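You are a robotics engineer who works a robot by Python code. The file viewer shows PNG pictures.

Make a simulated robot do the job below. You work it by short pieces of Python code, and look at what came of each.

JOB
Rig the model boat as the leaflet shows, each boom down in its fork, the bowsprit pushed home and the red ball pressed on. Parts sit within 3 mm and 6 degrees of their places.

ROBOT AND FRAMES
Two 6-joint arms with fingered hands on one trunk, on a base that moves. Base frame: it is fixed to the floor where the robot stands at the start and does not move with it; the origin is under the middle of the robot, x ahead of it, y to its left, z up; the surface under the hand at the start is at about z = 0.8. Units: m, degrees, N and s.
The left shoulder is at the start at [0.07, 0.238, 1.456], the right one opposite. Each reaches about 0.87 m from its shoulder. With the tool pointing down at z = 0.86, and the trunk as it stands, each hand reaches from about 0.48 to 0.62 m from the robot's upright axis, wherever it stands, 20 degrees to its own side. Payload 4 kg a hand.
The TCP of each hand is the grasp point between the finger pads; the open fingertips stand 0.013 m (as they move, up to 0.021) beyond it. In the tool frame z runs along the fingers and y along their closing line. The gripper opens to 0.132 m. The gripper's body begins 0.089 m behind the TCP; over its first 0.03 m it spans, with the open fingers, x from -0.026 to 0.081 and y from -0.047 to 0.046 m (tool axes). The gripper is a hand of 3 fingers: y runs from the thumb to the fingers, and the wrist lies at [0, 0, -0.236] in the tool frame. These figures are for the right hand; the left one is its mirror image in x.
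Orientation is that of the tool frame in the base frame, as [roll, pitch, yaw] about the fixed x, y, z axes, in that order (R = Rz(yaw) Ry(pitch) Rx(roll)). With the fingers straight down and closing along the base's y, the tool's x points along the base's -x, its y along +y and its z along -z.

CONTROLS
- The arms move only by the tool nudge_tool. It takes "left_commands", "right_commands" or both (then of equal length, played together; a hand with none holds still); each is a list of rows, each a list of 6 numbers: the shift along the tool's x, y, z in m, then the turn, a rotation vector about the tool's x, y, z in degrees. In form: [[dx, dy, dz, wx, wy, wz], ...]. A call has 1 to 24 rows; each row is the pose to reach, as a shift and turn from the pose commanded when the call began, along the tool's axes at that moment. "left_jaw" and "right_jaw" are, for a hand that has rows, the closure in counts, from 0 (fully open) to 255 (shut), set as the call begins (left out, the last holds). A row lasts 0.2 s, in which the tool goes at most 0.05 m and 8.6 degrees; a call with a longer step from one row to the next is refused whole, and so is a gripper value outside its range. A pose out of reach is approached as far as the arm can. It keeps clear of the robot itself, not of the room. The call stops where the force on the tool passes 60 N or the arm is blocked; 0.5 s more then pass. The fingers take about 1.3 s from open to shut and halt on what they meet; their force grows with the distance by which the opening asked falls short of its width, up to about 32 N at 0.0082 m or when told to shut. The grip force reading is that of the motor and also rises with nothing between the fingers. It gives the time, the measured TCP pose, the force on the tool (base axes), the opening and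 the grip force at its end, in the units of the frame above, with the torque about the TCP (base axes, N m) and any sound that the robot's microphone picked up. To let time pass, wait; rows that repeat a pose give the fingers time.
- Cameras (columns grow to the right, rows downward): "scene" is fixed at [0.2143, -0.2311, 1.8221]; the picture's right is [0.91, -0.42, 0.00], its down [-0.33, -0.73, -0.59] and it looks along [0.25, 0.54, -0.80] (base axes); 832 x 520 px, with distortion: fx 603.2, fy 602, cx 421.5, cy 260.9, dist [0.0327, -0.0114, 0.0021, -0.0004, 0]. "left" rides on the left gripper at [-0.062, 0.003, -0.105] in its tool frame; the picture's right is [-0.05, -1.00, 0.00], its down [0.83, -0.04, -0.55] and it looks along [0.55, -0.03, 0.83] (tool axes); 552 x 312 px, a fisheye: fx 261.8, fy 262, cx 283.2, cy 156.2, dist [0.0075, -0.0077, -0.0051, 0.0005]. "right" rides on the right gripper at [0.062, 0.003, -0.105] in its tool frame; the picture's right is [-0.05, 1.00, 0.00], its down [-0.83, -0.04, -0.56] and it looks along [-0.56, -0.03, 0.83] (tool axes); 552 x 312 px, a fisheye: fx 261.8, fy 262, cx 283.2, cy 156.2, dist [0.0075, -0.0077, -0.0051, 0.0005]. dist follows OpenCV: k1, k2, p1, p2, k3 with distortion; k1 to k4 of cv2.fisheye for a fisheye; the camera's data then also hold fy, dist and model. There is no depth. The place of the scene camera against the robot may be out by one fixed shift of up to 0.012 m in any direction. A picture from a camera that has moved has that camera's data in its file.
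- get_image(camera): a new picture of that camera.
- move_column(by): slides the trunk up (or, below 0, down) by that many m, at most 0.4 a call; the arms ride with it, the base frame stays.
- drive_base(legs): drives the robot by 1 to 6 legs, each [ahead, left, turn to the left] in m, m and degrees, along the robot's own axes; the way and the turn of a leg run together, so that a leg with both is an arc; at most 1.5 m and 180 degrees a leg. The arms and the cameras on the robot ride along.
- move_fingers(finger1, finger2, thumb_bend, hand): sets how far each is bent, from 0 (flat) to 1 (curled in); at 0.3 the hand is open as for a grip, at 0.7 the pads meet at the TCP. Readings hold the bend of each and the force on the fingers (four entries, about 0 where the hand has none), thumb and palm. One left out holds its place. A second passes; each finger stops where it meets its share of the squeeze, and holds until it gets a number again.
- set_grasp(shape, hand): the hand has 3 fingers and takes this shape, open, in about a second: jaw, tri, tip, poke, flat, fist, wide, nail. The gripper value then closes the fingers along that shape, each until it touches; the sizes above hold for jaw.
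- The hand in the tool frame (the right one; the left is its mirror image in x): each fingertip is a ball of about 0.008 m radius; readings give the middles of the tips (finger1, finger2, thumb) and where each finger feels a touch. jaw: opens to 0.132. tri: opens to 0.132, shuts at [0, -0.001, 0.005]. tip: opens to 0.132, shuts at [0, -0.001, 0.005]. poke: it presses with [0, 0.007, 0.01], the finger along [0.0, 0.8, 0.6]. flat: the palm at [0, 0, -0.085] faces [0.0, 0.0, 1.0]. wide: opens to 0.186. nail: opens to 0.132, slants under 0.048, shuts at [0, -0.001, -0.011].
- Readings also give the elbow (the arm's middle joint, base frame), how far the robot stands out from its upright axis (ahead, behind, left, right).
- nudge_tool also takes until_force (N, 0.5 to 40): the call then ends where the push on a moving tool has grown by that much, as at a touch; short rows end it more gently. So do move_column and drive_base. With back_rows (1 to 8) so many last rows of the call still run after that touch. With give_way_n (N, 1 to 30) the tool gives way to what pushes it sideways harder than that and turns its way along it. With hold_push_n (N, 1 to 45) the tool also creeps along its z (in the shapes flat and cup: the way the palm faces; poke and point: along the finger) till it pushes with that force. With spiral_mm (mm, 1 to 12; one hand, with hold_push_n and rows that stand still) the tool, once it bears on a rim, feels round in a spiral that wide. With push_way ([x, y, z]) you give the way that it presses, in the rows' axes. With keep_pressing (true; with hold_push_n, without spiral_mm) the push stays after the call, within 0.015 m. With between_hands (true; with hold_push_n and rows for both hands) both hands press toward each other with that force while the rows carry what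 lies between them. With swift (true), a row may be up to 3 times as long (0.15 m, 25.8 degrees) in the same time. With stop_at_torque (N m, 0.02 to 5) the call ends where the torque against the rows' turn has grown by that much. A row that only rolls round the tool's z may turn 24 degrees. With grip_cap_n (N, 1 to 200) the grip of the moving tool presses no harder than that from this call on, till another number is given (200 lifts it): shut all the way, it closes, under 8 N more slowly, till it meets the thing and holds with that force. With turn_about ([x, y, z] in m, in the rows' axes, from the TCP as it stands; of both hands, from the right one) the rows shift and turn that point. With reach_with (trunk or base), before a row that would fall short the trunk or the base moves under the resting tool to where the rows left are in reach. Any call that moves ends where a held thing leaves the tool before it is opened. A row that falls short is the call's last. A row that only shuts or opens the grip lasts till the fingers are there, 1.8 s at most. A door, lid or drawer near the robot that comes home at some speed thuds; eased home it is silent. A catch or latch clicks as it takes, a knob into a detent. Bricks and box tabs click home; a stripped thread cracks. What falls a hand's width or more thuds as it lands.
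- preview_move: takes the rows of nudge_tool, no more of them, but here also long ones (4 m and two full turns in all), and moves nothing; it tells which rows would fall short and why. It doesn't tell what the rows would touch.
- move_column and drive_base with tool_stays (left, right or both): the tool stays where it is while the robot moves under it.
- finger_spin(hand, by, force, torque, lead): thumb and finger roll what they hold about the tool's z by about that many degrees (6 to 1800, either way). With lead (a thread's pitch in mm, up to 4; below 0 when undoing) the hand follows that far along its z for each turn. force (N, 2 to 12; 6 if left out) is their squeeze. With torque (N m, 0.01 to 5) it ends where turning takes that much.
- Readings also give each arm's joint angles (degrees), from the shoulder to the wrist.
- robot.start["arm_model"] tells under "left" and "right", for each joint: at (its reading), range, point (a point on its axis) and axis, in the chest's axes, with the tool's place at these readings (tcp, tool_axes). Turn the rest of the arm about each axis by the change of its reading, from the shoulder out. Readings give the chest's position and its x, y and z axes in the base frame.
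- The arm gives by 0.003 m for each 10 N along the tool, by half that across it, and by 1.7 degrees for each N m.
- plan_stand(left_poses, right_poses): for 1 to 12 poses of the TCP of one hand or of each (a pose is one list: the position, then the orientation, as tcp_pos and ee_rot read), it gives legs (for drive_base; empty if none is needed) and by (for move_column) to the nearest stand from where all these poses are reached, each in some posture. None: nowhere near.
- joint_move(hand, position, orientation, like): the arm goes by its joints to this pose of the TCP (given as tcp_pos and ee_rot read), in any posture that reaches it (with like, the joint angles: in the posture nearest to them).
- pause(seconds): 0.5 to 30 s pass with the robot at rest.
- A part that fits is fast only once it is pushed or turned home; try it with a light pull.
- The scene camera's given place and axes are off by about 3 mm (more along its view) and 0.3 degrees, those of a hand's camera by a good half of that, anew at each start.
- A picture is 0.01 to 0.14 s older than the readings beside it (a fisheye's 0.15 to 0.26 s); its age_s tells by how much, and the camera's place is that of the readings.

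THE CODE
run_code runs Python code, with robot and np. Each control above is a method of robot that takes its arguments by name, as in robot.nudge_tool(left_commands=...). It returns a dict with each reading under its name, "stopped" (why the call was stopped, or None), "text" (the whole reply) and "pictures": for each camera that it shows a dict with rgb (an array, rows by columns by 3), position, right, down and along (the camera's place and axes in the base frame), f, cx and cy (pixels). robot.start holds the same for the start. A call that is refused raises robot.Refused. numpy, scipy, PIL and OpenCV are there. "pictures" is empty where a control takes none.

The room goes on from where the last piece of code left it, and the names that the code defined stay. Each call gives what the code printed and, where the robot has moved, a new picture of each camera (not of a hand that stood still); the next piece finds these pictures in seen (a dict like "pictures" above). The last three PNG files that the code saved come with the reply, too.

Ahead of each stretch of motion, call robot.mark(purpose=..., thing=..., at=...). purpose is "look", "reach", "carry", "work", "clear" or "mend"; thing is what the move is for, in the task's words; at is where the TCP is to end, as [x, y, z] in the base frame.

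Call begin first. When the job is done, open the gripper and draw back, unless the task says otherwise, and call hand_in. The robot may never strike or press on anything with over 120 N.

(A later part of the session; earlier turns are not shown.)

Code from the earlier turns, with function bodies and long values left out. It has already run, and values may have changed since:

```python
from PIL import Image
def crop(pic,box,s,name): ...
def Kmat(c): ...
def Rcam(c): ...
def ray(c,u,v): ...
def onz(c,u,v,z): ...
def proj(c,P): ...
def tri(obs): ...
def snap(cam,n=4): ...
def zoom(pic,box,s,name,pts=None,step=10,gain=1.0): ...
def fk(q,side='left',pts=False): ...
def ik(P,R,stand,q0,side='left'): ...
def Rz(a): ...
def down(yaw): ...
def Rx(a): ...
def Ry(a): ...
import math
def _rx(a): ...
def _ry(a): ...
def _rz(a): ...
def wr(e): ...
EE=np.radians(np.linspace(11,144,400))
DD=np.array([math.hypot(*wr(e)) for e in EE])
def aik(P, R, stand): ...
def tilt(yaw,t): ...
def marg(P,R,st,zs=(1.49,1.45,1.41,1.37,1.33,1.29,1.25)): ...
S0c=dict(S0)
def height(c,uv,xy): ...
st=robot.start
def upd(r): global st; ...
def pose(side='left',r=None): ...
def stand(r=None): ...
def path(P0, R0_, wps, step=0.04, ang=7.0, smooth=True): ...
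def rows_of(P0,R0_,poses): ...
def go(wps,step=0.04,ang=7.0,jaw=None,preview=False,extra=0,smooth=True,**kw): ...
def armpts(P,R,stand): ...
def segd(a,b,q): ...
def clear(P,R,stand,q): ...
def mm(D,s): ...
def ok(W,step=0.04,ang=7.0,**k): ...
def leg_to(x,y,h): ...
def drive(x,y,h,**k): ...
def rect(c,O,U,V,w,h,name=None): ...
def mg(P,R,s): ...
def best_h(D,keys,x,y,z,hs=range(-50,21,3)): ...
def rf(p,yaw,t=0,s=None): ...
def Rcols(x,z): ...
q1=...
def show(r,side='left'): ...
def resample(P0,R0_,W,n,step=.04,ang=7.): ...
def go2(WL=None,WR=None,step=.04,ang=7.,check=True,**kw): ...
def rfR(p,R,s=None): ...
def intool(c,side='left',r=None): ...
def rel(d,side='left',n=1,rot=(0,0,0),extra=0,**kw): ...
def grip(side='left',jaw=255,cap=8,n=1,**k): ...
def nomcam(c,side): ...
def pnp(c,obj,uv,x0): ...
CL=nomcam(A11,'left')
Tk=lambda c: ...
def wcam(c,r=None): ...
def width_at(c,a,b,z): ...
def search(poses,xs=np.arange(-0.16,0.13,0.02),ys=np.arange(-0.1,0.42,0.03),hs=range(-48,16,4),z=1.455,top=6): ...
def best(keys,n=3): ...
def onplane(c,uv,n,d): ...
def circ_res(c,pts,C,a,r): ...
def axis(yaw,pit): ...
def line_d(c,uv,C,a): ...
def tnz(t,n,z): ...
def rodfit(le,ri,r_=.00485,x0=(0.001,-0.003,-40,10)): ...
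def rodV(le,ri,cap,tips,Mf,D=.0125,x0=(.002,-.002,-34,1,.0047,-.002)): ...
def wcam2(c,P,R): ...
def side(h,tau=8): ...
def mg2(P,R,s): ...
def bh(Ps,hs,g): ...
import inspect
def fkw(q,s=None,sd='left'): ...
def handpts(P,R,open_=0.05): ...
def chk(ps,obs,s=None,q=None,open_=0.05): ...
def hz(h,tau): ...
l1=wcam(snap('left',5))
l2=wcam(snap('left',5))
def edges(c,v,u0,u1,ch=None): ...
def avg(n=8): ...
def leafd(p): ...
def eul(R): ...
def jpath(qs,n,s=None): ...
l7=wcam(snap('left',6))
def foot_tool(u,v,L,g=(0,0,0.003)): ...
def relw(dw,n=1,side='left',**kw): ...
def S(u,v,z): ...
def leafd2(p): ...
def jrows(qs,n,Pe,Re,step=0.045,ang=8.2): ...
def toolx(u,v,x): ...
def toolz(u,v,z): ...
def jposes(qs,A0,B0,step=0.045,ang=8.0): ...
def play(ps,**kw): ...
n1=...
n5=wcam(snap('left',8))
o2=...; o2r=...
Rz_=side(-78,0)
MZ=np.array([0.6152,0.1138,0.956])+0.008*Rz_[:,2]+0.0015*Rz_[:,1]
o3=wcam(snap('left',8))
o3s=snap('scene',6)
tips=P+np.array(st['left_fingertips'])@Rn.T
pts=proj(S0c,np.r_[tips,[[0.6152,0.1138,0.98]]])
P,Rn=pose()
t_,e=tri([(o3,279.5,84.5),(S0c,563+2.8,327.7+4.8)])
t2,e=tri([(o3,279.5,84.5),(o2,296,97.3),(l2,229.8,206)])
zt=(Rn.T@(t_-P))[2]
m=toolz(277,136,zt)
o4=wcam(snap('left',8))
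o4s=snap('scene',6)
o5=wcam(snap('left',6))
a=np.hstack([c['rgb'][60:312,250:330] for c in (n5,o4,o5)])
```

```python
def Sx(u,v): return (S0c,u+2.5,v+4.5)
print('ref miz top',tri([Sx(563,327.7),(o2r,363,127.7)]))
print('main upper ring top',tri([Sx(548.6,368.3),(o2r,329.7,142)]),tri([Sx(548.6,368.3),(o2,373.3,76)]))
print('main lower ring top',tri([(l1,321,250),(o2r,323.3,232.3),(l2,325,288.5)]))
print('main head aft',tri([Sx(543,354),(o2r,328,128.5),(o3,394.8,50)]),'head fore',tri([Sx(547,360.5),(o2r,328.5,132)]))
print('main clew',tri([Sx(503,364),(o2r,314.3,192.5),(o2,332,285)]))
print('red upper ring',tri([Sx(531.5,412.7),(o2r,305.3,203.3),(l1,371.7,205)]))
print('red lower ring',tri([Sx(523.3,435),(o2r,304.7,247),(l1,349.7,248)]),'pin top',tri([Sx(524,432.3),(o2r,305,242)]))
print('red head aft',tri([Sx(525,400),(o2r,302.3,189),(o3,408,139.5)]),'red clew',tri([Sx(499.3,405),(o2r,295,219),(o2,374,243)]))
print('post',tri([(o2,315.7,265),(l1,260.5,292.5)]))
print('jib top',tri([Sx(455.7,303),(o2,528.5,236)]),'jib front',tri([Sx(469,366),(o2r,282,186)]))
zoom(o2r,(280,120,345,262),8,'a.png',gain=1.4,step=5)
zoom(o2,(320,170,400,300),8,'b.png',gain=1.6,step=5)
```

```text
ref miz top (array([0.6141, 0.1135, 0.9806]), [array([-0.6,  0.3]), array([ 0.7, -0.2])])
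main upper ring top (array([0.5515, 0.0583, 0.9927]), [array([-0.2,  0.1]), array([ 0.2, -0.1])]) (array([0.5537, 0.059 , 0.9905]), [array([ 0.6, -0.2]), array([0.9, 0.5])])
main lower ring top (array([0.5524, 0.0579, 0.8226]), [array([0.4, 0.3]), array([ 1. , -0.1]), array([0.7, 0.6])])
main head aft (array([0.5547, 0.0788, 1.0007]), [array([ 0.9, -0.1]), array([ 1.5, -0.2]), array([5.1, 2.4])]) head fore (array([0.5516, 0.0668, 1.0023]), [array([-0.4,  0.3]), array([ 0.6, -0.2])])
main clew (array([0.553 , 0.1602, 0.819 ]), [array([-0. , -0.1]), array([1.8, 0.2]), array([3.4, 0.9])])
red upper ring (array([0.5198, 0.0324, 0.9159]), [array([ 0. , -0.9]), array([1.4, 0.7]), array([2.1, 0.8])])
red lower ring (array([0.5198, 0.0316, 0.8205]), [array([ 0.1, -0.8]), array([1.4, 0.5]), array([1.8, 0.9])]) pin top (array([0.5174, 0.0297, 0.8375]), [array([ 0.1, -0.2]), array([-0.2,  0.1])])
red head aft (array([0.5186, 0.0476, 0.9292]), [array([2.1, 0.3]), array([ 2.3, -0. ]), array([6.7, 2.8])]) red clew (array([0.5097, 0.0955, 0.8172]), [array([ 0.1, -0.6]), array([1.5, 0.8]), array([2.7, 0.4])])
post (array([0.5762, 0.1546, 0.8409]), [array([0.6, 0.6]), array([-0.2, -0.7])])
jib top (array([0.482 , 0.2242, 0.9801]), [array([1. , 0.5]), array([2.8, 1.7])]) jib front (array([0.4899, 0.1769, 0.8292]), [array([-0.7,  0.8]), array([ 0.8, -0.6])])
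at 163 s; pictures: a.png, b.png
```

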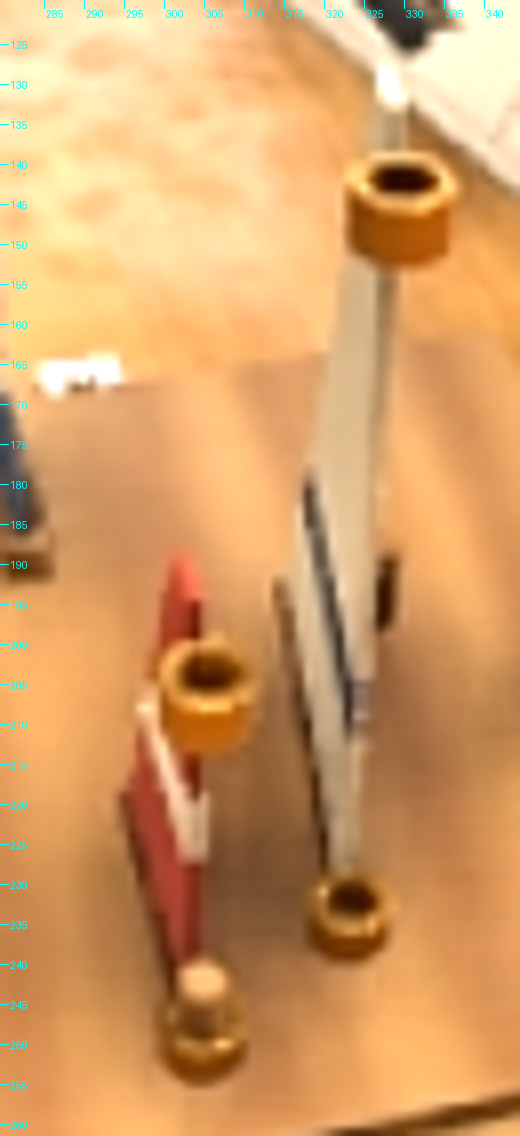

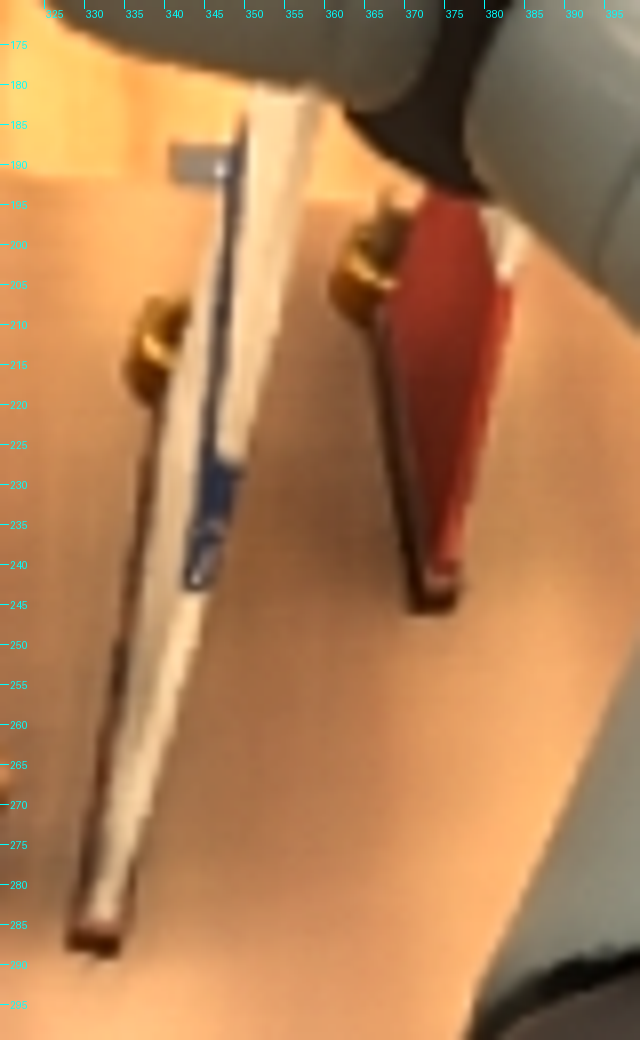

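```python
def srch(poses,z,xs=np.arange(-0.2,0.13,0.02),ys=np.arange(-0.1,0.62,0.03),hs=range(-48,40,4),top=4,f=mg2):
    res=[]
    for x in xs:
      for y in ys:
        if x>0.11-0.12*max(y,0): continue
        for h in hs:
            m=99
            for P,R in poses:
                m=min(m,f(P,R,(x,y,h,z)))
                if m<0: break
            res.append((m,x,y,h))
    res.sort(reverse=True)
    for r in res[:top]: print('  ',np.round(r,3),[round(f(P,R,(*r[1:],z))) for P,R in poses])
    return np.array(res)
A_=np.array
mainplace=[(A_([0.405,0.657,z]),tilt(75,-4)) for z in (1.30,1.18,1.057)]
redplace=[(A_([0.438,0.778,z]),tilt(75,-4)) for z in (1.14,0.975)]
mainpick=[(A_([0.553,0.084,z]),tilt(90,-4)) for z in (0.955,1.05)]
redpick=[(A_([0.516,0.057,z]),tilt(99,-4)) for z in (0.873,1.0)]
print(tilt(75,-4)[:,2])
for z in (1.49,):
    print('main place',z); r1=srch(mainplace,z)
    print('main+red place',z); r2=srch(mainplace+redplace,z)
    print('main pick',z); r3=srch(mainpick,z)
    print('red pick',z); r4=srch(redpick,z)
    print('main both'); r5=srch(mainplace+mainpick,z)
    for h in (-20,0,20):
        print('miz',h); r6=srch([(A_([0.431,0.753,zz]),side(h,0)) for zz in (1.075,1.03)]+mainplace,z,top=2)
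```

```text
[-0.0181 -0.0674 -0.9976]
main place 1.49
   [ 20.617  -0.16    0.2   -12.   ] [21, 22, 21]
   [ 20.506  -0.18    0.26  -16.   ] [21, 22, 21]
   [20.332 -0.12   0.17  -8.   ] [21, 22, 20]
   [ 20.139  -0.16    0.17  -12.   ] [20, 21, 22]
main+red place 1.49
   [ 18.175  -0.14    0.32  -16.   ] [18, 20, 19, 18, 19]
   [17.37 -0.06  0.29 -8.  ] [17, 19, 17, 18, 26]
   [ 17.325  -0.2     0.41  -24.   ] [23, 22, 17, 19, 20]
   [ 16.925  -0.16    0.38  -20.   ] [22, 23, 17, 17, 23]
main pick 1.49
   [ 26.261  -0.02    0.05  -44.   ] [32, 26]
   [ 26.154  -0.12   -0.04  -40.   ] [27, 26]
   [ 25.978  -0.14    0.05  -48.   ] [26, 26]
   [ 25.969  -0.     -0.07  -32.   ] [31, 26]
red pick 1.49
   [ 30.206  -0.02   -0.1   -32.   ] [34, 30]
   [ 30.204  -0.08    0.05  -48.   ] [30, 30]
   [ 30.179  -0.      0.02  -44.   ] [38, 30]
   [ 30.036  -0.06   -0.07  -36.   ] [30, 30]
main both
   [  4.273  -0.12    0.02  -16.   ] [4, 7, 8, 5, 7]
   [  3.408  -0.08   -0.01  -12.   ] [6, 9, 8, 3, 3]
   [  0.308  -0.1    -0.01  -16.   ] [2, 6, 0, 10, 12]
   [ -0.03  -0.18   0.56 -28.  ] [0, -1, 7, -99, -99]
miz -20
   [ 18.935  -0.18    0.35  -20.   ] [27, 20, 21, 22, 19]
   [ 18.903  -0.18    0.41  -24.   ] [25, 26, 19, 21, 19]
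miz 0
   [ 19.465  -0.18    0.26  -16.   ] [19, 20, 21, 22, 21]
   [ 19.224  -0.2     0.32  -20.   ] [19, 21, 21, 22, 20]
miz 20
   [ 20.506  -0.18    0.26  -16.   ] [22, 21, 21, 22, 21]
   [ 19.981  -0.2     0.32  -20.   ] [26, 24, 21, 22, 20]
at 163 s; pictures: none, as the robot has not moved
```

```python
sB=(-0.16,0.29,-15,1.488)
for h in (-30,-20,-10,0,10,20,30):
    R_=side(h,0); P_=A_([0.431,0.753,1.075])+0.008*R_[:,2]
    out=[]
    for q0 in ([-10,40,0,80,150,-30,-30],[-10,40,0,80,30,30,100],[-10,40,0,80,-150,-30,-60]):
        qq,e=ik(P_,R_,sB,q0)
        if e<1e-3: out.append(qq.round().tolist())
    hp=handpts(P_,R_,0.012)
    print(h,out,round(mg2(P_,R_,sB)),round(mg2(P_-[0,0,0.045],R_,sB)),'mast',round(np.linalg.norm(hp[:,:2]-[0.399,0.63],axis=1).min(),3))
for P_,R_ in mainplace+redplace: print(ik(P_,R_,sB,[-10,60,0,80,88,-80,-10])[0].round())
```

```text
-30 [[-8.0, 48.0, 0.0, 43.0, -4.0, 64.0, 139.0]] 14 -99 mast 0.085
-20 [[-19.0, 48.0, 0.0, 58.0, 14.0, 49.0, 127.0]] 22 13 mast 0.071
-10 [[-24.0, 48.0, 0.0, 68.0, 34.0, 40.0, 109.0], [-24.0, 48.0, 0.0, 68.0, -146.0, -40.0, -71.0]] 22 20 mast 0.058
0 [[-26.0, 45.0, 0.0, 76.0, 56.0, 36.0, 87.0], [-26.0, 45.0, 0.0, 76.0, -124.0, -36.0, -93.0]] 18 20 mast 0.048
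10 [[-25.0, 42.0, 0.0, 81.0, 76.0, 36.0, 64.0], [-25.0, 42.0, 0.0, 81.0, 76.0, 36.0, 64.0], [-25.0, 42.0, 0.0, 81.0, -104.0, -36.0, -116.0]] 18 18 mast 0.044
20 [[-23.0, 37.0, 0.0, 84.0, 91.0, 40.0, 46.0], [-23.0, 37.0, 0.0, 84.0, 91.0, 40.0, 46.0], [-23.0, 37.0, 0.0, 84.0, -89.0, -40.0, -134.0]] 22 21 mast 0.046
30 [[-18.0, 32.0, 0.0, 84.0, 100.0, 47.0, 33.0], [-18.0, 32.0, 0.0, 84.0, 100.0, 47.0, 33.0], [-18.0, 32.0, 0.0, 84.0, -80.0, -47.0, -147.0]] 29 27 mast 0.045
[  27.   66.    0.   97.   74. -115.   10.]
[  17.   57.    0.   93.   62. -108.    4.]
[ 11.  47.   0.  83.  50. -97.  -4.]
[  25.   57.    0.   64.   54. -101.  -21.]
[ 31.  43.   0.  35.  40. -80. -36.]
at 163 s; pictures: none, as the robot has not moved
```

```python
print([np.round(aik(P_,R_,sB)) for P_,R_ in mainplace+redplace+mainpick[:0]])
def aik2(P,R,stand,br=0):
    x,y,h,z=stand; Rb=_rz(math.radians(h))
    W=Rb.T@(np.array(P)-0.236*R[:,2]-[x,y,z])-[0.067,0.237,0]; d=np.linalg.norm(W)
    if d>DD[0] or d<DD[-1]: return None
    e=np.interp(-d,-DD,EE); a,b=wr(e)
    if abs(W[1])>=b: return None
    r=math.asin(W[1]/b) if br==0 else math.pi-math.asin(W[1]/b)
    pt=math.atan2(W[2],W[0])-math.atan2(-b*math.cos(r),a)
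    f=_ry(-pt)@_rx(r)@np.array([math.sin(e),0,-math.cos(e)])
    wp=math.degrees(math.acos(np.clip(f@(Rb.T@R[:,2]),-1,1)))
    pt_,r_,e_=map(math.degrees,(pt,r,e))
    m=min(pt_+66,170-pt_,(r_+2)*1.5,147-r_,(e_-15)*.5,144-e_,115-wp,abs(r_-90)*.7,wp-18)
    return (pt_,r_,e_,wp,m)
def m0(P,R,s):
    a=aik2(P,R,s,0); return -99 if a is None else a[-1]
def m1_(P,R,s):
    a=aik2(P,R,s,1); return -99 if a is None else a[-1]
for t in (10,0,-5,-18,-35,-50):
    print('tilt',t)
    mp_=[(A_([0.405,0.657,z]),tilt(75,t)) for z in (1.29,1.18,1.057)]
    rr=srch(mp_,1.488,xs=np.arange(-0.3,0.13,0.03),ys=np.arange(-0.1,0.8,0.04),hs=range(-60,60,6),top=2,f=m0)
    print('     ',[np.round(aik2(P_,R_,(*rr[0,1:],1.488))).tolist() for P_,R_ in mp_])
```

```text
[array([-19., 121.,  94.,  69.,  22.]), array([-38., 123.,  93.,  50.,  23.]), array([11., 47., 84., 97., 18.]), array([ 25.,  57.,  65., 101.,  14.]), array([31., 43., 36., 80., 10.])]
tilt 10
   [10.87 -0.   -0.1   0.  ] [11, 15, 14]
   [10.666  0.06  -0.1    6.   ] [11, 14, 20]
      [[35.0, 71.0, 59.0, 104.0, 11.0], [20.0, 69.0, 58.0, 89.0, 15.0], [23.0, 57.0, 43.0, 76.0, 14.0]]
tilt 0
   [7.831 0.06  0.18  6.   ] [8, 12, 20]
   [  7.769  -0.21    0.42  -30.   ] [8, 11, 24]
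      [[14.0, 79.0, 117.0, 107.0, 8.0], [-2.0, 73.0, 116.0, 96.0, 12.0], [-5.0, 51.0, 106.0, 95.0, 20.0]]
tilt -5
   [  8.817  -0.27    0.7   -54.   ] [9, 12, 24]
   [  8.39  -0.06   0.42 -18.  ] [8, 14, 18]
      [[17.0, 77.0, 98.0, 105.0, 9.0], [3.0, 73.0, 97.0, 91.0, 12.0], [2.0, 55.0, 87.0, 88.0, 24.0]]
tilt -18
   [ 14.079  -0.15    0.74  -48.   ] [14, 19, 30]
   [ 13.077  -0.09    0.58  -30.   ] [13, 19, 25]
      [[16.0, 70.0, 119.0, 98.0, 14.0], [1.0, 64.0, 117.0, 87.0, 19.0], [-4.0, 45.0, 107.0, 85.0, 30.0]]
tilt -35
   [ 21.809  -0.12    0.7   -36.   ] [22, 27, 34]
   [ 21.454  -0.18    0.74  -42.   ] [21, 26, 35]
      [[16.0, 59.0, 120.0, 91.0, 22.0], [3.0, 51.0, 116.0, 84.0, 27.0], [-2.0, 36.0, 103.0, 81.0, 34.0]]
tilt -50
   [ 26.715  -0.12    0.7   -30.   ] [27, 31, 34]
   [ 26.639  -0.18    0.74  -36.   ] [27, 32, 33]
      [[17.0, 47.0, 113.0, 88.0, 27.0], [7.0, 39.0, 107.0, 84.0, 31.0], [3.0, 29.0, 92.0, 81.0, 34.0]]
at 163 s; pictures: none, as the robot has not moved
```

```python
Mx=np.diag([1,-1,1.])
def mR(P,R,s):   # right arm by mirroring (R given as the left-hand style frame)
    return m0(Mx@P,Mx@R,(s[0],-s[1],-s[2],s[3]))
for t in (60,75,90):
    print('tilt',t)
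    mp_=[(A_([0.404,0.651,z]),tilt(75,t)) for z in (1.285,1.18,1.047)]
    pk=[(A_([0.553,0.08,z]),tilt(90,t)) for z in (0.945,1.0)]
    for nm,f in (('L',m0),('R',mR)):
        print(' ',nm,'place'); rr=srch(mp_,1.488,xs=np.arange(-0.3,0.13,0.03),ys=np.arange(-0.3,0.8,0.04),hs=range(-42,60,6),top=2,f=f)
        if nm=='L': print('     ',[np.round(aik2(P_,R_,(*rr[0,1:],1.488))).tolist() for P_,R_ in mp_])
        print(' ',nm,'pick'); rr=srch(pk,1.44,xs=np.arange(-0.3,0.13,0.03),ys=np.arange(-0.6,0.5,0.04),hs=range(-60,60,6),top=2,f=f)
```

```text
tilt 60
  L place
   [30.525  0.09  -0.1   24.   ] [31, 41, 31]
   [29.395  0.06  -0.1   18.   ] [29, 36, 31]
      [[20.0, 37.0, 105.0, 84.0, 31.0], [12.0, 31.0, 96.0, 71.0, 41.0], [11.0, 23.0, 77.0, 52.0, 31.0]]
  L pick
   [ 27.16   0.09  -0.56 -12.  ] [27, 27]
   [25.583  0.09  -0.52  -6.   ] [28, 26]
  R place
   [33.688 -0.21   0.62  24.   ] [34, 42, 34]
   [32.265 -0.24   0.58  30.   ] [34, 39, 32]
  R pick
   [38.48  0.09  0.08 24.  ] [38, 41]
   [37.522  0.06   0.04  30.   ] [38, 39]
tilt 75
  L place
   [30.324  0.06  -0.06  18.   ] [33, 42, 30]
   [29.65 -0.   -0.02 12.  ] [31, 42, 30]
      [[7.0, 37.0, 111.0, 79.0, 33.0], [2.0, 29.0, 100.0, 66.0, 42.0], [4.0, 19.0, 76.0, 51.0, 30.0]]
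  L pick
   [ 23.331   0.09   -0.56  -24.   ] [24, 23]
   [ 23.276   0.09   -0.52  -12.   ] [23, 24]
  R place
   [30.047 -0.21   0.54  30.   ] [33, 30, 30]
   [29.612 -0.18   0.66  18.   ] [34, 40, 30]
  R pick
   [33.409  0.09   0.04  30.   ] [33, 38]
   [32.977  0.09   0.08  30.   ] [33, 37]
tilt 90
  L place
   [28.134  0.06  -0.02  12.   ] [28, 43, 28]
   [27.151 -0.     0.02   6.   ] [30, 41, 27]
      [[-8.0, 41.0, 116.0, 80.0, 28.0], [-9.0, 28.0, 101.0, 68.0, 43.0], [-2.0, 18.0, 71.0, 59.0, 28.0]]
  L pick
   [ 16.756   0.09   -0.48  -18.   ] [17, 18]
   [ 16.436   0.09   -0.4   -12.   ] [16, 18]
  R place
   [27.618 -0.06   0.78   6.   ] [29, 40, 28]
   [26.616 -0.06   0.74   6.   ] [27, 41, 27]
  R pick
   [28.943  0.09  -0.04  54.   ] [29, 31]
   [28.894  0.09  -0.08  54.   ] [29, 29]
at 163 s; pictures: none, as the robot has not moved
```

```python
s=stand()
print('R pick here',[(t,cz,round(mR(A_([0.553,0.08,0.942]),tilt(90,t),(*s[:3],cz)))) for t in (60,65,75) for cz in (1.37,1.43,1.488)])
mpR=[(A_([0.404,0.651,z]),tilt(75,65)) for z in (1.28,1.16,1.043)]
def both(PL,PR,z,xs=np.arange(-0.26,0.1,0.02),ys=np.arange(0.2,0.9,0.03),hs=range(-24,42,4),top=3):
    res=[]
    for x in xs:
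      for y in ys:
        if x>0.11-0.12*max(y,0): continue
        for h in hs:
            s_=(x,y,h,z); m=99
            for f,PP in ((mR,PR),(m0,PL)):
                for P,R in PP:
                    if m<0: break
                    m=min(m,f(P,R,s_))
            res.append((m,x,y,h))
    res.sort(reverse=True)
    for r in res[:top]: print('  ',np.round(r,3),[round(m0(P,R,(*r[1:],z))) for P,R in PL],[round(mR(P,R,(*r[1:],z))) for P,R in PR])
    return np.array(res)
for h in (-30,-45,-60,-75):
    print(h); rr=both([(A_([0.431,0.753,zz]),side(h,0)) for zz in (1.08,1.03)],mpR,1.488)
```

```text
R pick here [(60, 1.37, -16), (60, 1.43, -14), (60, 1.488, -11), (65, 1.37, -14), (65, 1.43, -11), (65, 1.488, -99), (75, 1.37, -10), (75, 1.43, -8), (75, 1.488, -99)]
-30
   [-0.003 -0.08   0.59  12.   ] [-3, -2] [0, 1, 2]
   [-0.035 -0.22   0.26  40.   ] [-99, -99] [0, 0, 1]
   [ -0.039  -0.2     0.83  -16.   ] [-14, -11] [0, 0, -99]
-45
   [ 3.678 -0.12   0.59  12.   ] [4, 4] [4, 4, 4]
   [ 3.607 -0.14   0.62   8.   ] [4, 4] [5, 4, 4]
   [ 3.484 -0.12   0.62   8.   ] [4, 4] [4, 4, 3]
-60
   [ 7.038 -0.02   0.65   8.   ] [8, 7] [7, 12, 9]
   [ 6.429 -0.     0.68   4.   ] [8, 7] [6, 15, 10]
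   [ 6.412 -0.04   0.62  12.   ] [7, 6] [9, 11, 8]
-75
   [ 9.54 -0.    0.71  0.  ] [11, 10] [10, 17, 12]
   [ 9.332 -0.02   0.68   4.   ] [10, 9] [10, 14, 10]
   [ 9.253 -0.02   0.71   0.   ] [10, 9] [14, 15, 11]
at 163 s; pictures: none, as the robot has not moved
```

```python
pkR=[(A_([0.553,0.08,0.942]),tilt(90,65)),(A_([0.553,0.0,0.985]),tilt(90,65)),(A_([0.553,0.08,1.16]),tilt(90,65))]
print('R pick'); rr=srch(pkR,1.488,xs=np.arange(-0.04,0.11,0.02),ys=np.arange(0.05,0.35,0.03),hs=range(-8,22,4),top=6,f=mR)
for h in (-45,-60,-75):
    print('miz',h); rr=srch([(A_([0.431,0.753,zz]),side(h,0)) for zz in (1.22,1.08,1.03)],1.488,xs=np.arange(-0.16,0.06,0.02),ys=np.arange(0.4,0.72,0.03),hs=range(-8,12,4),top=4,f=m0)
print('R place'); rr=srch(mpR,1.488,xs=np.arange(-0.2,0.06,0.02),ys=np.arange(0.55,0.85,0.03),hs=range(-4,22,4),top=6,f=mR)
```

```text
R pick
   [27.397  0.08   0.11  20.   ] [27, 31, 31]
   [27.087  0.08   0.08  20.   ] [27, 32, 31]
   [26.86  0.1   0.08 20.  ] [27, 34, 27]
   [26.747  0.08   0.14  20.   ] [27, 30, 27]
   [25.922  0.08   0.11  16.   ] [26, 30, 34]
   [25.418  0.06   0.08  20.   ] [25, 30, 35]
miz -45
   [25.318 -0.04   0.52   8.   ] [25, 29, 25]
   [24.945 -0.04   0.49   8.   ] [25, 33, 26]
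   [24.072 -0.06   0.49   8.   ] [28, 31, 24]
   [23.926 -0.04   0.46   8.   ] [26, 31, 24]
miz -60
   [29.486  0.02   0.55   4.   ] [30, 36, 29]
   [28.917  0.04   0.55   8.   ] [29, 34, 29]
   [28.179 -0.02   0.58   0.   ] [28, 35, 29]
   [28.169  0.04   0.52   8.   ] [33, 35, 28]
miz -75
   [29.482 -0.     0.64  -8.   ] [30, 36, 29]
   [28.872  0.02   0.61  -4.   ] [31, 35, 29]
   [28.846  0.02   0.64  -4.   ] [29, 34, 29]
   [28.06 -0.    0.64 -4.  ] [32, 33, 28]
R place
   [32.17 -0.16  0.73 12.  ] [34, 42, 32]
   [32.167 -0.14   0.76   8.   ] [34, 42, 32]
   [31.931 -0.18   0.7   16.   ] [34, 42, 32]
   [31.911 -0.12   0.79   4.   ] [34, 39, 32]
   [31.457 -0.2    0.67  20.   ] [34, 41, 31]
   [31.384 -0.1    0.82   0.   ] [33, 35, 31]
at 163 s; pictures: none, as the robot has not moved
```

```python
zoom(l7,(160,0,440,160),4,'a.png',gain=1.1,step=20)
print('shelf corner',tri([(l7,178.5,118),(S0c,195,86)]),'gnome top',tri([(l7,200,73),(S0c,194,14)]),'far corner',tri([(l7,414,88),(n1,408,111)]))
P1=(0.06,0.19,8,1.488); M1=(0.0,0.57,2,1.488); S1=(-0.1,0.72,8,1.488)
print([round(mR(P_,R_,P1)) for P_,R_ in pkR],[round(m0(A_([0.431,0.753,zz]),side(-65,0),M1)) for zz in (1.23,1.08,1.03)],[round(mR(P_,R_,S1)) for P_,R_ in mpR])
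P,Rn=pose(); s=stand()
def torf(P,R,s): return Rz(-s[2])@(P-A_([s[0],s[1],s[3]])),Rz(-s[2])@R
def fromrf(p,R,s): return A_([s[0],s[1],s[3]])+Rz(s[2])@p,Rz(s[2])@R
Pl=P+[0,0,0.165]; pl,Rl=torf(Pl,Rn,s); print(np.round(aik2(Pl,Rn,s)))
for a,b in (((*s[:3],1.488),P1),(P1,M1)):
    for t in np.linspace(0,1,6):
        s_=tuple(A_(a)*(1-t)+A_(b)*t); Pq,Rq=fromrf(pl,Rl,s_)
        print(np.round(s_,2),Pq.round(3),np.round(armpts(Pq,Rq,s_)[1:],2).tolist(),clear(Pq,Rq,s_,[0.399,0.63,1.138]),np.linalg.norm(handpts(Pq,Rq,0.01)-[0.399,0.63,1.138],axis=1).min().round(3))
```

```text
shelf corner (array([0.2126, 1.3605, 0.7011]), [array([ 0.2, -3. ]), array([0.7, 3.9])]) gnome top (array([0.2885, 1.7995, 0.6675]), [array([ 1.1, -1.4]), array([-1.1,  2.6])]) far corner (array([1.4129, 1.5593, 0.6276]), [array([-4. ,  0.2]), array([ 4. , -0.5])])
[17, 20, 30] [32, 34, 27] [24, 35, 27]
[19. 13. 82. 78. 22.]
[ 0.04  0.03 -2.5   1.49] [0.618 0.106 1.237] [[0.25, 0.33, 1.2], [0.57, 0.34, 1.24]] 0.263 0.337
[ 0.04  0.07 -0.4   1.49] [0.619 0.158 1.237] [[0.25, 0.37, 1.2], [0.56, 0.39, 1.24]] 0.221 0.291
[0.05 0.1  1.7  1.49] [0.619 0.21  1.237] [[0.24, 0.41, 1.2], [0.55, 0.44, 1.24]] 0.179 0.246
[0.05 0.13 3.8  1.49] [0.618 0.262 1.237] [[0.23, 0.45, 1.2], [0.54, 0.49, 1.24]] 0.139 0.203
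[0.06 0.16 5.9  1.49] [0.617 0.314 1.237] [[0.22, 0.49, 1.2], [0.53, 0.54, 1.24]] 0.101 0.164
[0.06 0.19 8.   1.49] [0.614 0.366 1.237] [[0.21, 0.52, 1.2], [0.52, 0.58, 1.24]] 0.069 0.131
[0.06 0.19 8.   1.49] [0.614 0.366 1.237] [[0.21, 0.52, 1.2], [0.52, 0.58, 1.24]] 0.069 0.131
[0.05 0.27 6.8  1.49] [0.606 0.43  1.237] [[0.21, 0.6, 1.2], [0.52, 0.65, 1.24]] 0.043 0.114
[0.04 0.34 5.6  1.49] [0.597 0.494 1.237] [[0.2, 0.67, 1.2], [0.52, 0.72, 1.24]] 0.066 0.131
[0.02 0.42 4.4  1.49] [0.588 0.558 1.237] [[0.2, 0.74, 1.2], [0.51, 0.78, 1.24]] 0.118 0.131
[0.01 0.49 3.2  1.49] [0.579 0.623 1.237] [[0.19, 0.81, 1.2], [0.51, 0.85, 1.24]] 0.179 0.119
[0.   0.57 2.   1.49] [0.57  0.687 1.237] [[0.19, 0.89, 1.2], [0.5, 0.91, 1.24]] 0.244 0.136
at 163 s; pictures: a.png
```

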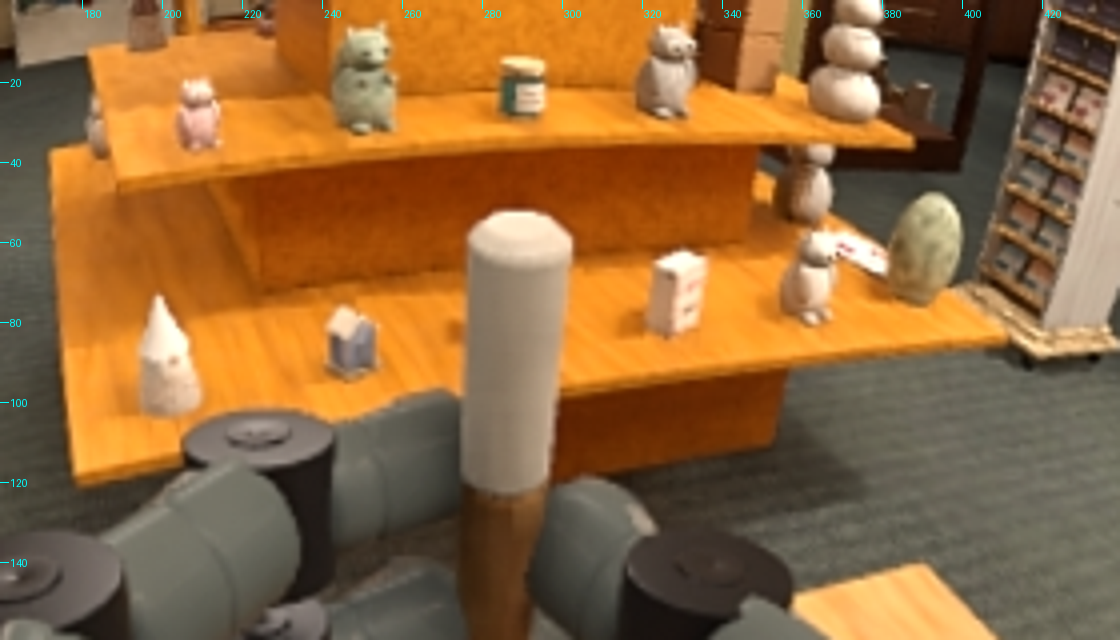

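```python
robot.mark(purpose='carry',thing='short mast',at=[0.434,0.746,1.03])
r=upd(robot.move_column(by=0.117)); show(r)
p1=wcam(snap('left',5))
zoom(p1,(245,250,315,312),12,'a.png',gain=1.3,step=5)
if 'left_touch' in st:
    P,Rn=pose()
    go2([(P+[0,0,1.24-P[2]],Rn)],step=0.04)
    if abs(pose()[0][2]-1.24)<0.01: drive(*P1[:3]); show(st,'right')
```

```text
left stopped None t 165.2 pos [0.619, 0.1059, 1.0704] rot [27.3, 89.9, -50.7] F [-0.4, 0.2, 0.2]  M [-0.02, 0.01, 0.02] w 0.0049 gf 8.4
   q [25.3, 9.3, 0.0, 43.1, 101.8, -83.3, -21.5] stand (0.0411, 0.0346, -2.5, 1.4864) ff [3.2, 3.2, 0.0, 0.0, 6.4, 0.0] {'left_touch': [[-0.0121, 0.0029, -0.0104], [0.012, 0.0035, -0.0102], [-0.0002, -0.0057, -0.0108]]}
left stopped None t 166.6 pos [0.6201, 0.1057, 1.2408] rot [7.8, 90.0, -70.3] F [-0.1, 0.0, -0.3]  M [-0.01, -0.02, -0.03] w 0.0046 gf 9.0
   q [19.0, 13.8, 0.0, 83.6, 100.4, -77.3, 13.0] stand (0.0411, 0.0346, -2.5, 1.4864) ff [3.1, 3.2, 0.1, 0.1, 6.2, 0.0] {'left_touch': [[-0.0109, 0.0027, -0.0098], [0.0117, 0.0032, -0.0099], [0.001, -0.0059, -0.01]]}
leg [ 0.026  0.155 10.5  ]
left stopped None t 168.7 pos [0.6172, 0.3632, 1.2416] rot [21.8, 89.8, -45.6] F [-0.6, 0.2, 0.3]  M [0.01, 0.0, 0.02] w 0.0046 gf 8.9
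   q [19.0, 13.8, 0.0, 83.4, 100.7, -77.3, 12.6] stand (0.0562, 0.1837, 8.1, 1.4863) ff [3.0, 3.0, 0.0, 0.1, 6.1, 0.0] {'left_touch': [[-0.0119, 0.0034, -0.0106], [0.011, 0.0028, -0.0106], [0.0001, -0.0065, -0.0096]]}
right stopped None t 168.7 pos [0.5293, 0.1282, 1.213] rot [116.7, -89.8, 161.2] F [0.0, 0.2, -0.9]  M [-0.04, 0.0, -0.03] w 0.0801 gf 0.0
   q [7.9, 20.1, 0.0, 91.4, 110.1, -89.7, 9.0] stand (0.0562, 0.1837, 8.1, 1.4863) ff [0.0, 0.0, 0.1, 0.0, 0.0, 0.0] {}
at 169 s; pictures: scene, right, left, a.png
```

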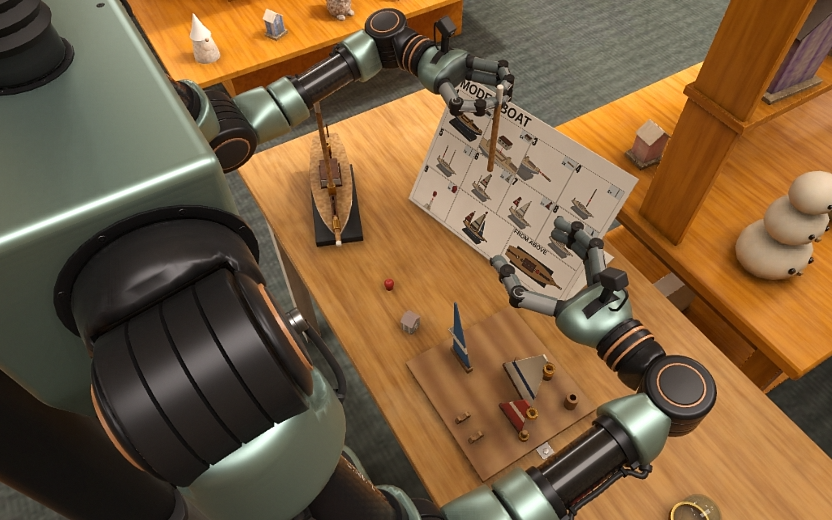

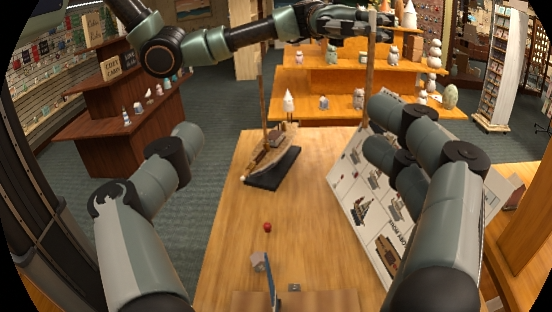

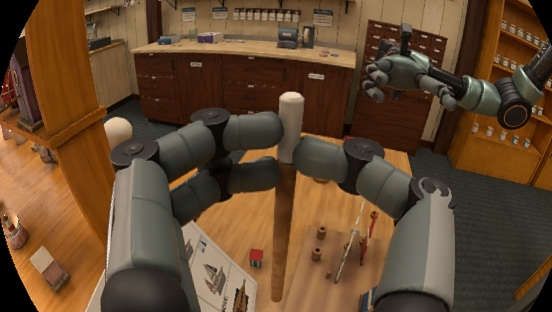

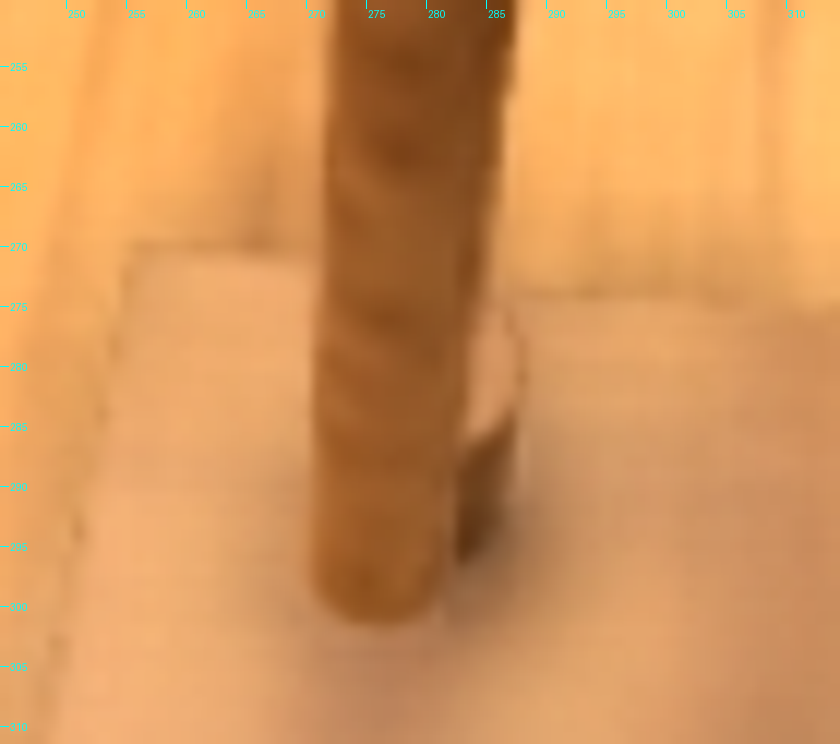

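```python
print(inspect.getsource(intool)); print({k:(np.round(v,4) if k in('position','right','down','along') else v) for k,v in CL.items() if k!='rgb'})
def tiltR(yaw,t): return tilt(yaw,t)@Rz(180)
P,Rn=pose('right'); Rg=tiltR(89.7,65); print(Rn.round(2),Rg.round(2))
T=A_([0.5525,0.084,0.94]); Pg=T-0.005*Rg[:,2]
W=[(A_([0.54,0.03,1.12]),tiltR(92,77)),(Pg-0.075*Rg[:,2],Rg)]
robot.mark(purpose='reach',thing='white main sail',at=[float(v) for v in Pg])
go2(WR=W,right_jaw=165)
q1=snap('right',6); q1l=wcam(snap('left',5))
Image.fromarray(q1['rgb']).resize((1380,780),Image.BICUBIC).save('a.png')
```

```text
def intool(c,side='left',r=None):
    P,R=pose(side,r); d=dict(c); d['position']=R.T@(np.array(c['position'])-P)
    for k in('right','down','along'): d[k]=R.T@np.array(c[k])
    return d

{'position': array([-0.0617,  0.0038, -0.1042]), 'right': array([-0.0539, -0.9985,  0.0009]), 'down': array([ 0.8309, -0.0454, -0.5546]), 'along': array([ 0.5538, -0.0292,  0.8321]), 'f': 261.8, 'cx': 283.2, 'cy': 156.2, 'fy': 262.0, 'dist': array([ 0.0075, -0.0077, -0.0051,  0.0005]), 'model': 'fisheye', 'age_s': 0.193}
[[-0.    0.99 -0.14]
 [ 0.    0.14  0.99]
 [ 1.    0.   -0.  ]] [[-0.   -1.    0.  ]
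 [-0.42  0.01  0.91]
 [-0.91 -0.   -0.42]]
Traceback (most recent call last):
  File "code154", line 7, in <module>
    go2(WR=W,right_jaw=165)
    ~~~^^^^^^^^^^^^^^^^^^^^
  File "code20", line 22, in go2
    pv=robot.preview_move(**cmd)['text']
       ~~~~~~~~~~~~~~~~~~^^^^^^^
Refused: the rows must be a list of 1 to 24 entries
at 169 s; pictures: none, as the robot has not moved
```

```python
Rg=tilt(89.7,65); print(Rg.round(2))
Pg=T-0.005*Rg[:,2]
W=[(A_([0.54,0.03,1.12]),tilt(92,77)),(Pg-0.075*Rg[:,2],Rg)]
print(len(path(P,Rn,W)))
go2(WR=W,right_jaw=165)
q1=snap('right',6); q1l=wcam(snap('left',5))
Image.fromarray(q1['rgb']).resize((1380,780),Image.BICUBIC).save('a.png')
```

```text
[[ 0.    1.    0.  ]
 [ 0.42 -0.01  0.91]
 [ 0.91  0.   -0.42]]
8
right stopped None t 171.5 pos [0.555, 0.0136, 0.9709] rot [-179.4, -64.9, 89.0] F [-0.6, 0.1, 0.5]  M [0.01, -0.02, 0.03] w 0.0464 gf 0.0
   q [11.6, 23.7, 0.0, 55.7, 89.3, -86.7, -20.2] stand (0.0561, 0.1835, 8.1, 1.4863) ff [0.1, 0.0, 0.0, 0.0, 0.1, 0.0] {}
at 172 s; pictures: scene, right, left, a.png
```

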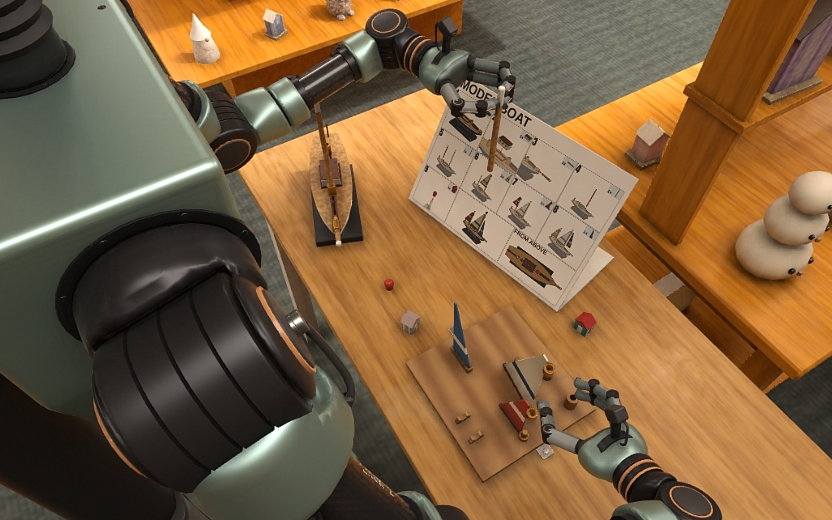

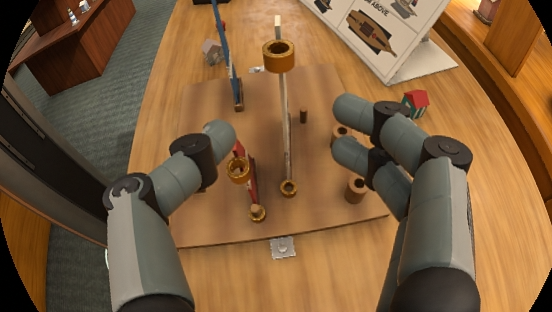

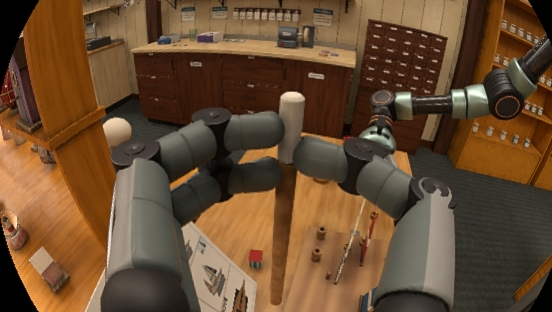

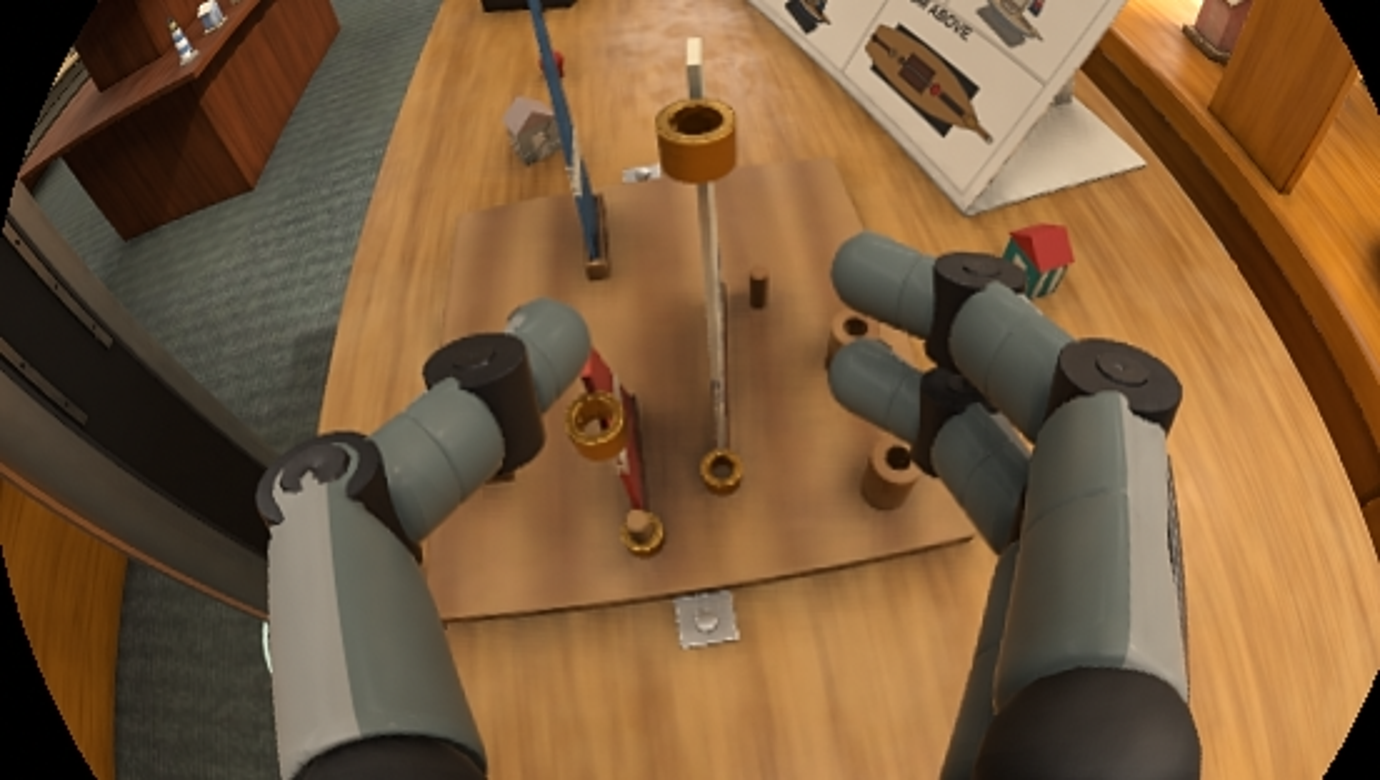

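```python
zoom(q1,(245,5,325,205),6,'a.png',gain=1.3,step=5)
P,Rn=pose('right'); CR=intool(q1,'right'); print({k:np.round(CR[k],4) for k in ('position','right','down','along')},st['right_fingertips'])
lo=onz(q1,288.6,186.7,0.8226); print('lower',lo,width_at(q1,(280,187),(297.2,187),0.8226))
up=height(q1,(278.3,48.5),lo[:2]); print('upper',up,width_at(q1,(262.3,50),(294.3,49),up[2]))
print('boom end',onz(q1,289,114,0.817),'head',onz(q1,277.6,16,1.001),onz(q1,278,25.5,1.001))
print(tri([(q1,278.3,48.5),Sx(548.6,368.3)]))
```

```text
{'position': array([ 0.0627,  0.0015, -0.1041]), 'right': array([-0.0502,  0.9988,  0.0008]), 'down': array([-0.8325, -0.0414, -0.5525]), 'along': array([-0.5519, -0.0285,  0.8335])} [[0.0119, 0.0304, 0.0043], [-0.0115, 0.0316, 0.0041], [0.0, -0.0314, 0.0034]]
lower [0.5528 0.0605 0.8226] 0.01798503643339118
upper [0.5531 0.0605 0.9915] 0.01660626783028012
boom end [0.5572 0.164  0.817 ] head [0.5536 0.0794 1.001 ] [0.5536 0.0684 1.001 ]
(array([0.5526, 0.0588, 0.9922]), [array([-0.9,  0.7]), array([ 0.2, -0.3])])
at 172 s; pictures: a.png
```

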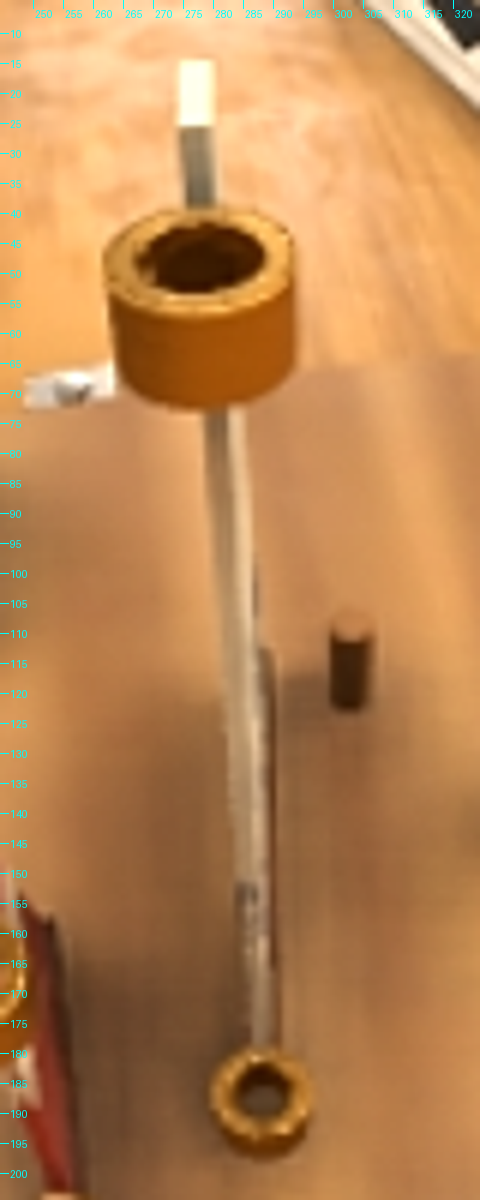

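```python
Rg=tilt(87.6,65); T=A_([0.5541,0.0865,0.94]); Pg=T-0.004*Rg[:,2]+0.0003*Rg[:,1]
Pc=pose('right')[0]
go2(WR=[(Pg-0.035*Rg[:,2],Rg),(Pg,Rg)],step=0.02,right_jaw=195)
q2=snap('right',6); q2s=snap('scene',5)
zoom(q2,(190,0,390,312),3.5,'a.png',gain=1.3)
zoom(q2s,(495,335,595,425),10,'b.png',gain=1.3,step=5)
```

```text
right stopped None t 173.3 pos [0.5524, 0.0839, 0.9433] rot [179.2, -65.3, 88.7] F [-0.3, 0.1, 0.0]  M [0.0, 0.01, 0.04] w 0.0324 gf 0.0
   q [11.1, 15.6, 0.0, 55.6, 83.7, -80.3, -20.5] stand (0.0561, 0.1835, 8.1, 1.4863) ff [0.0, 0.0, 0.0, 0.1, 0.0, 0.0] {}
at 173 s; pictures: scene, right, left, a.png, b.png
```

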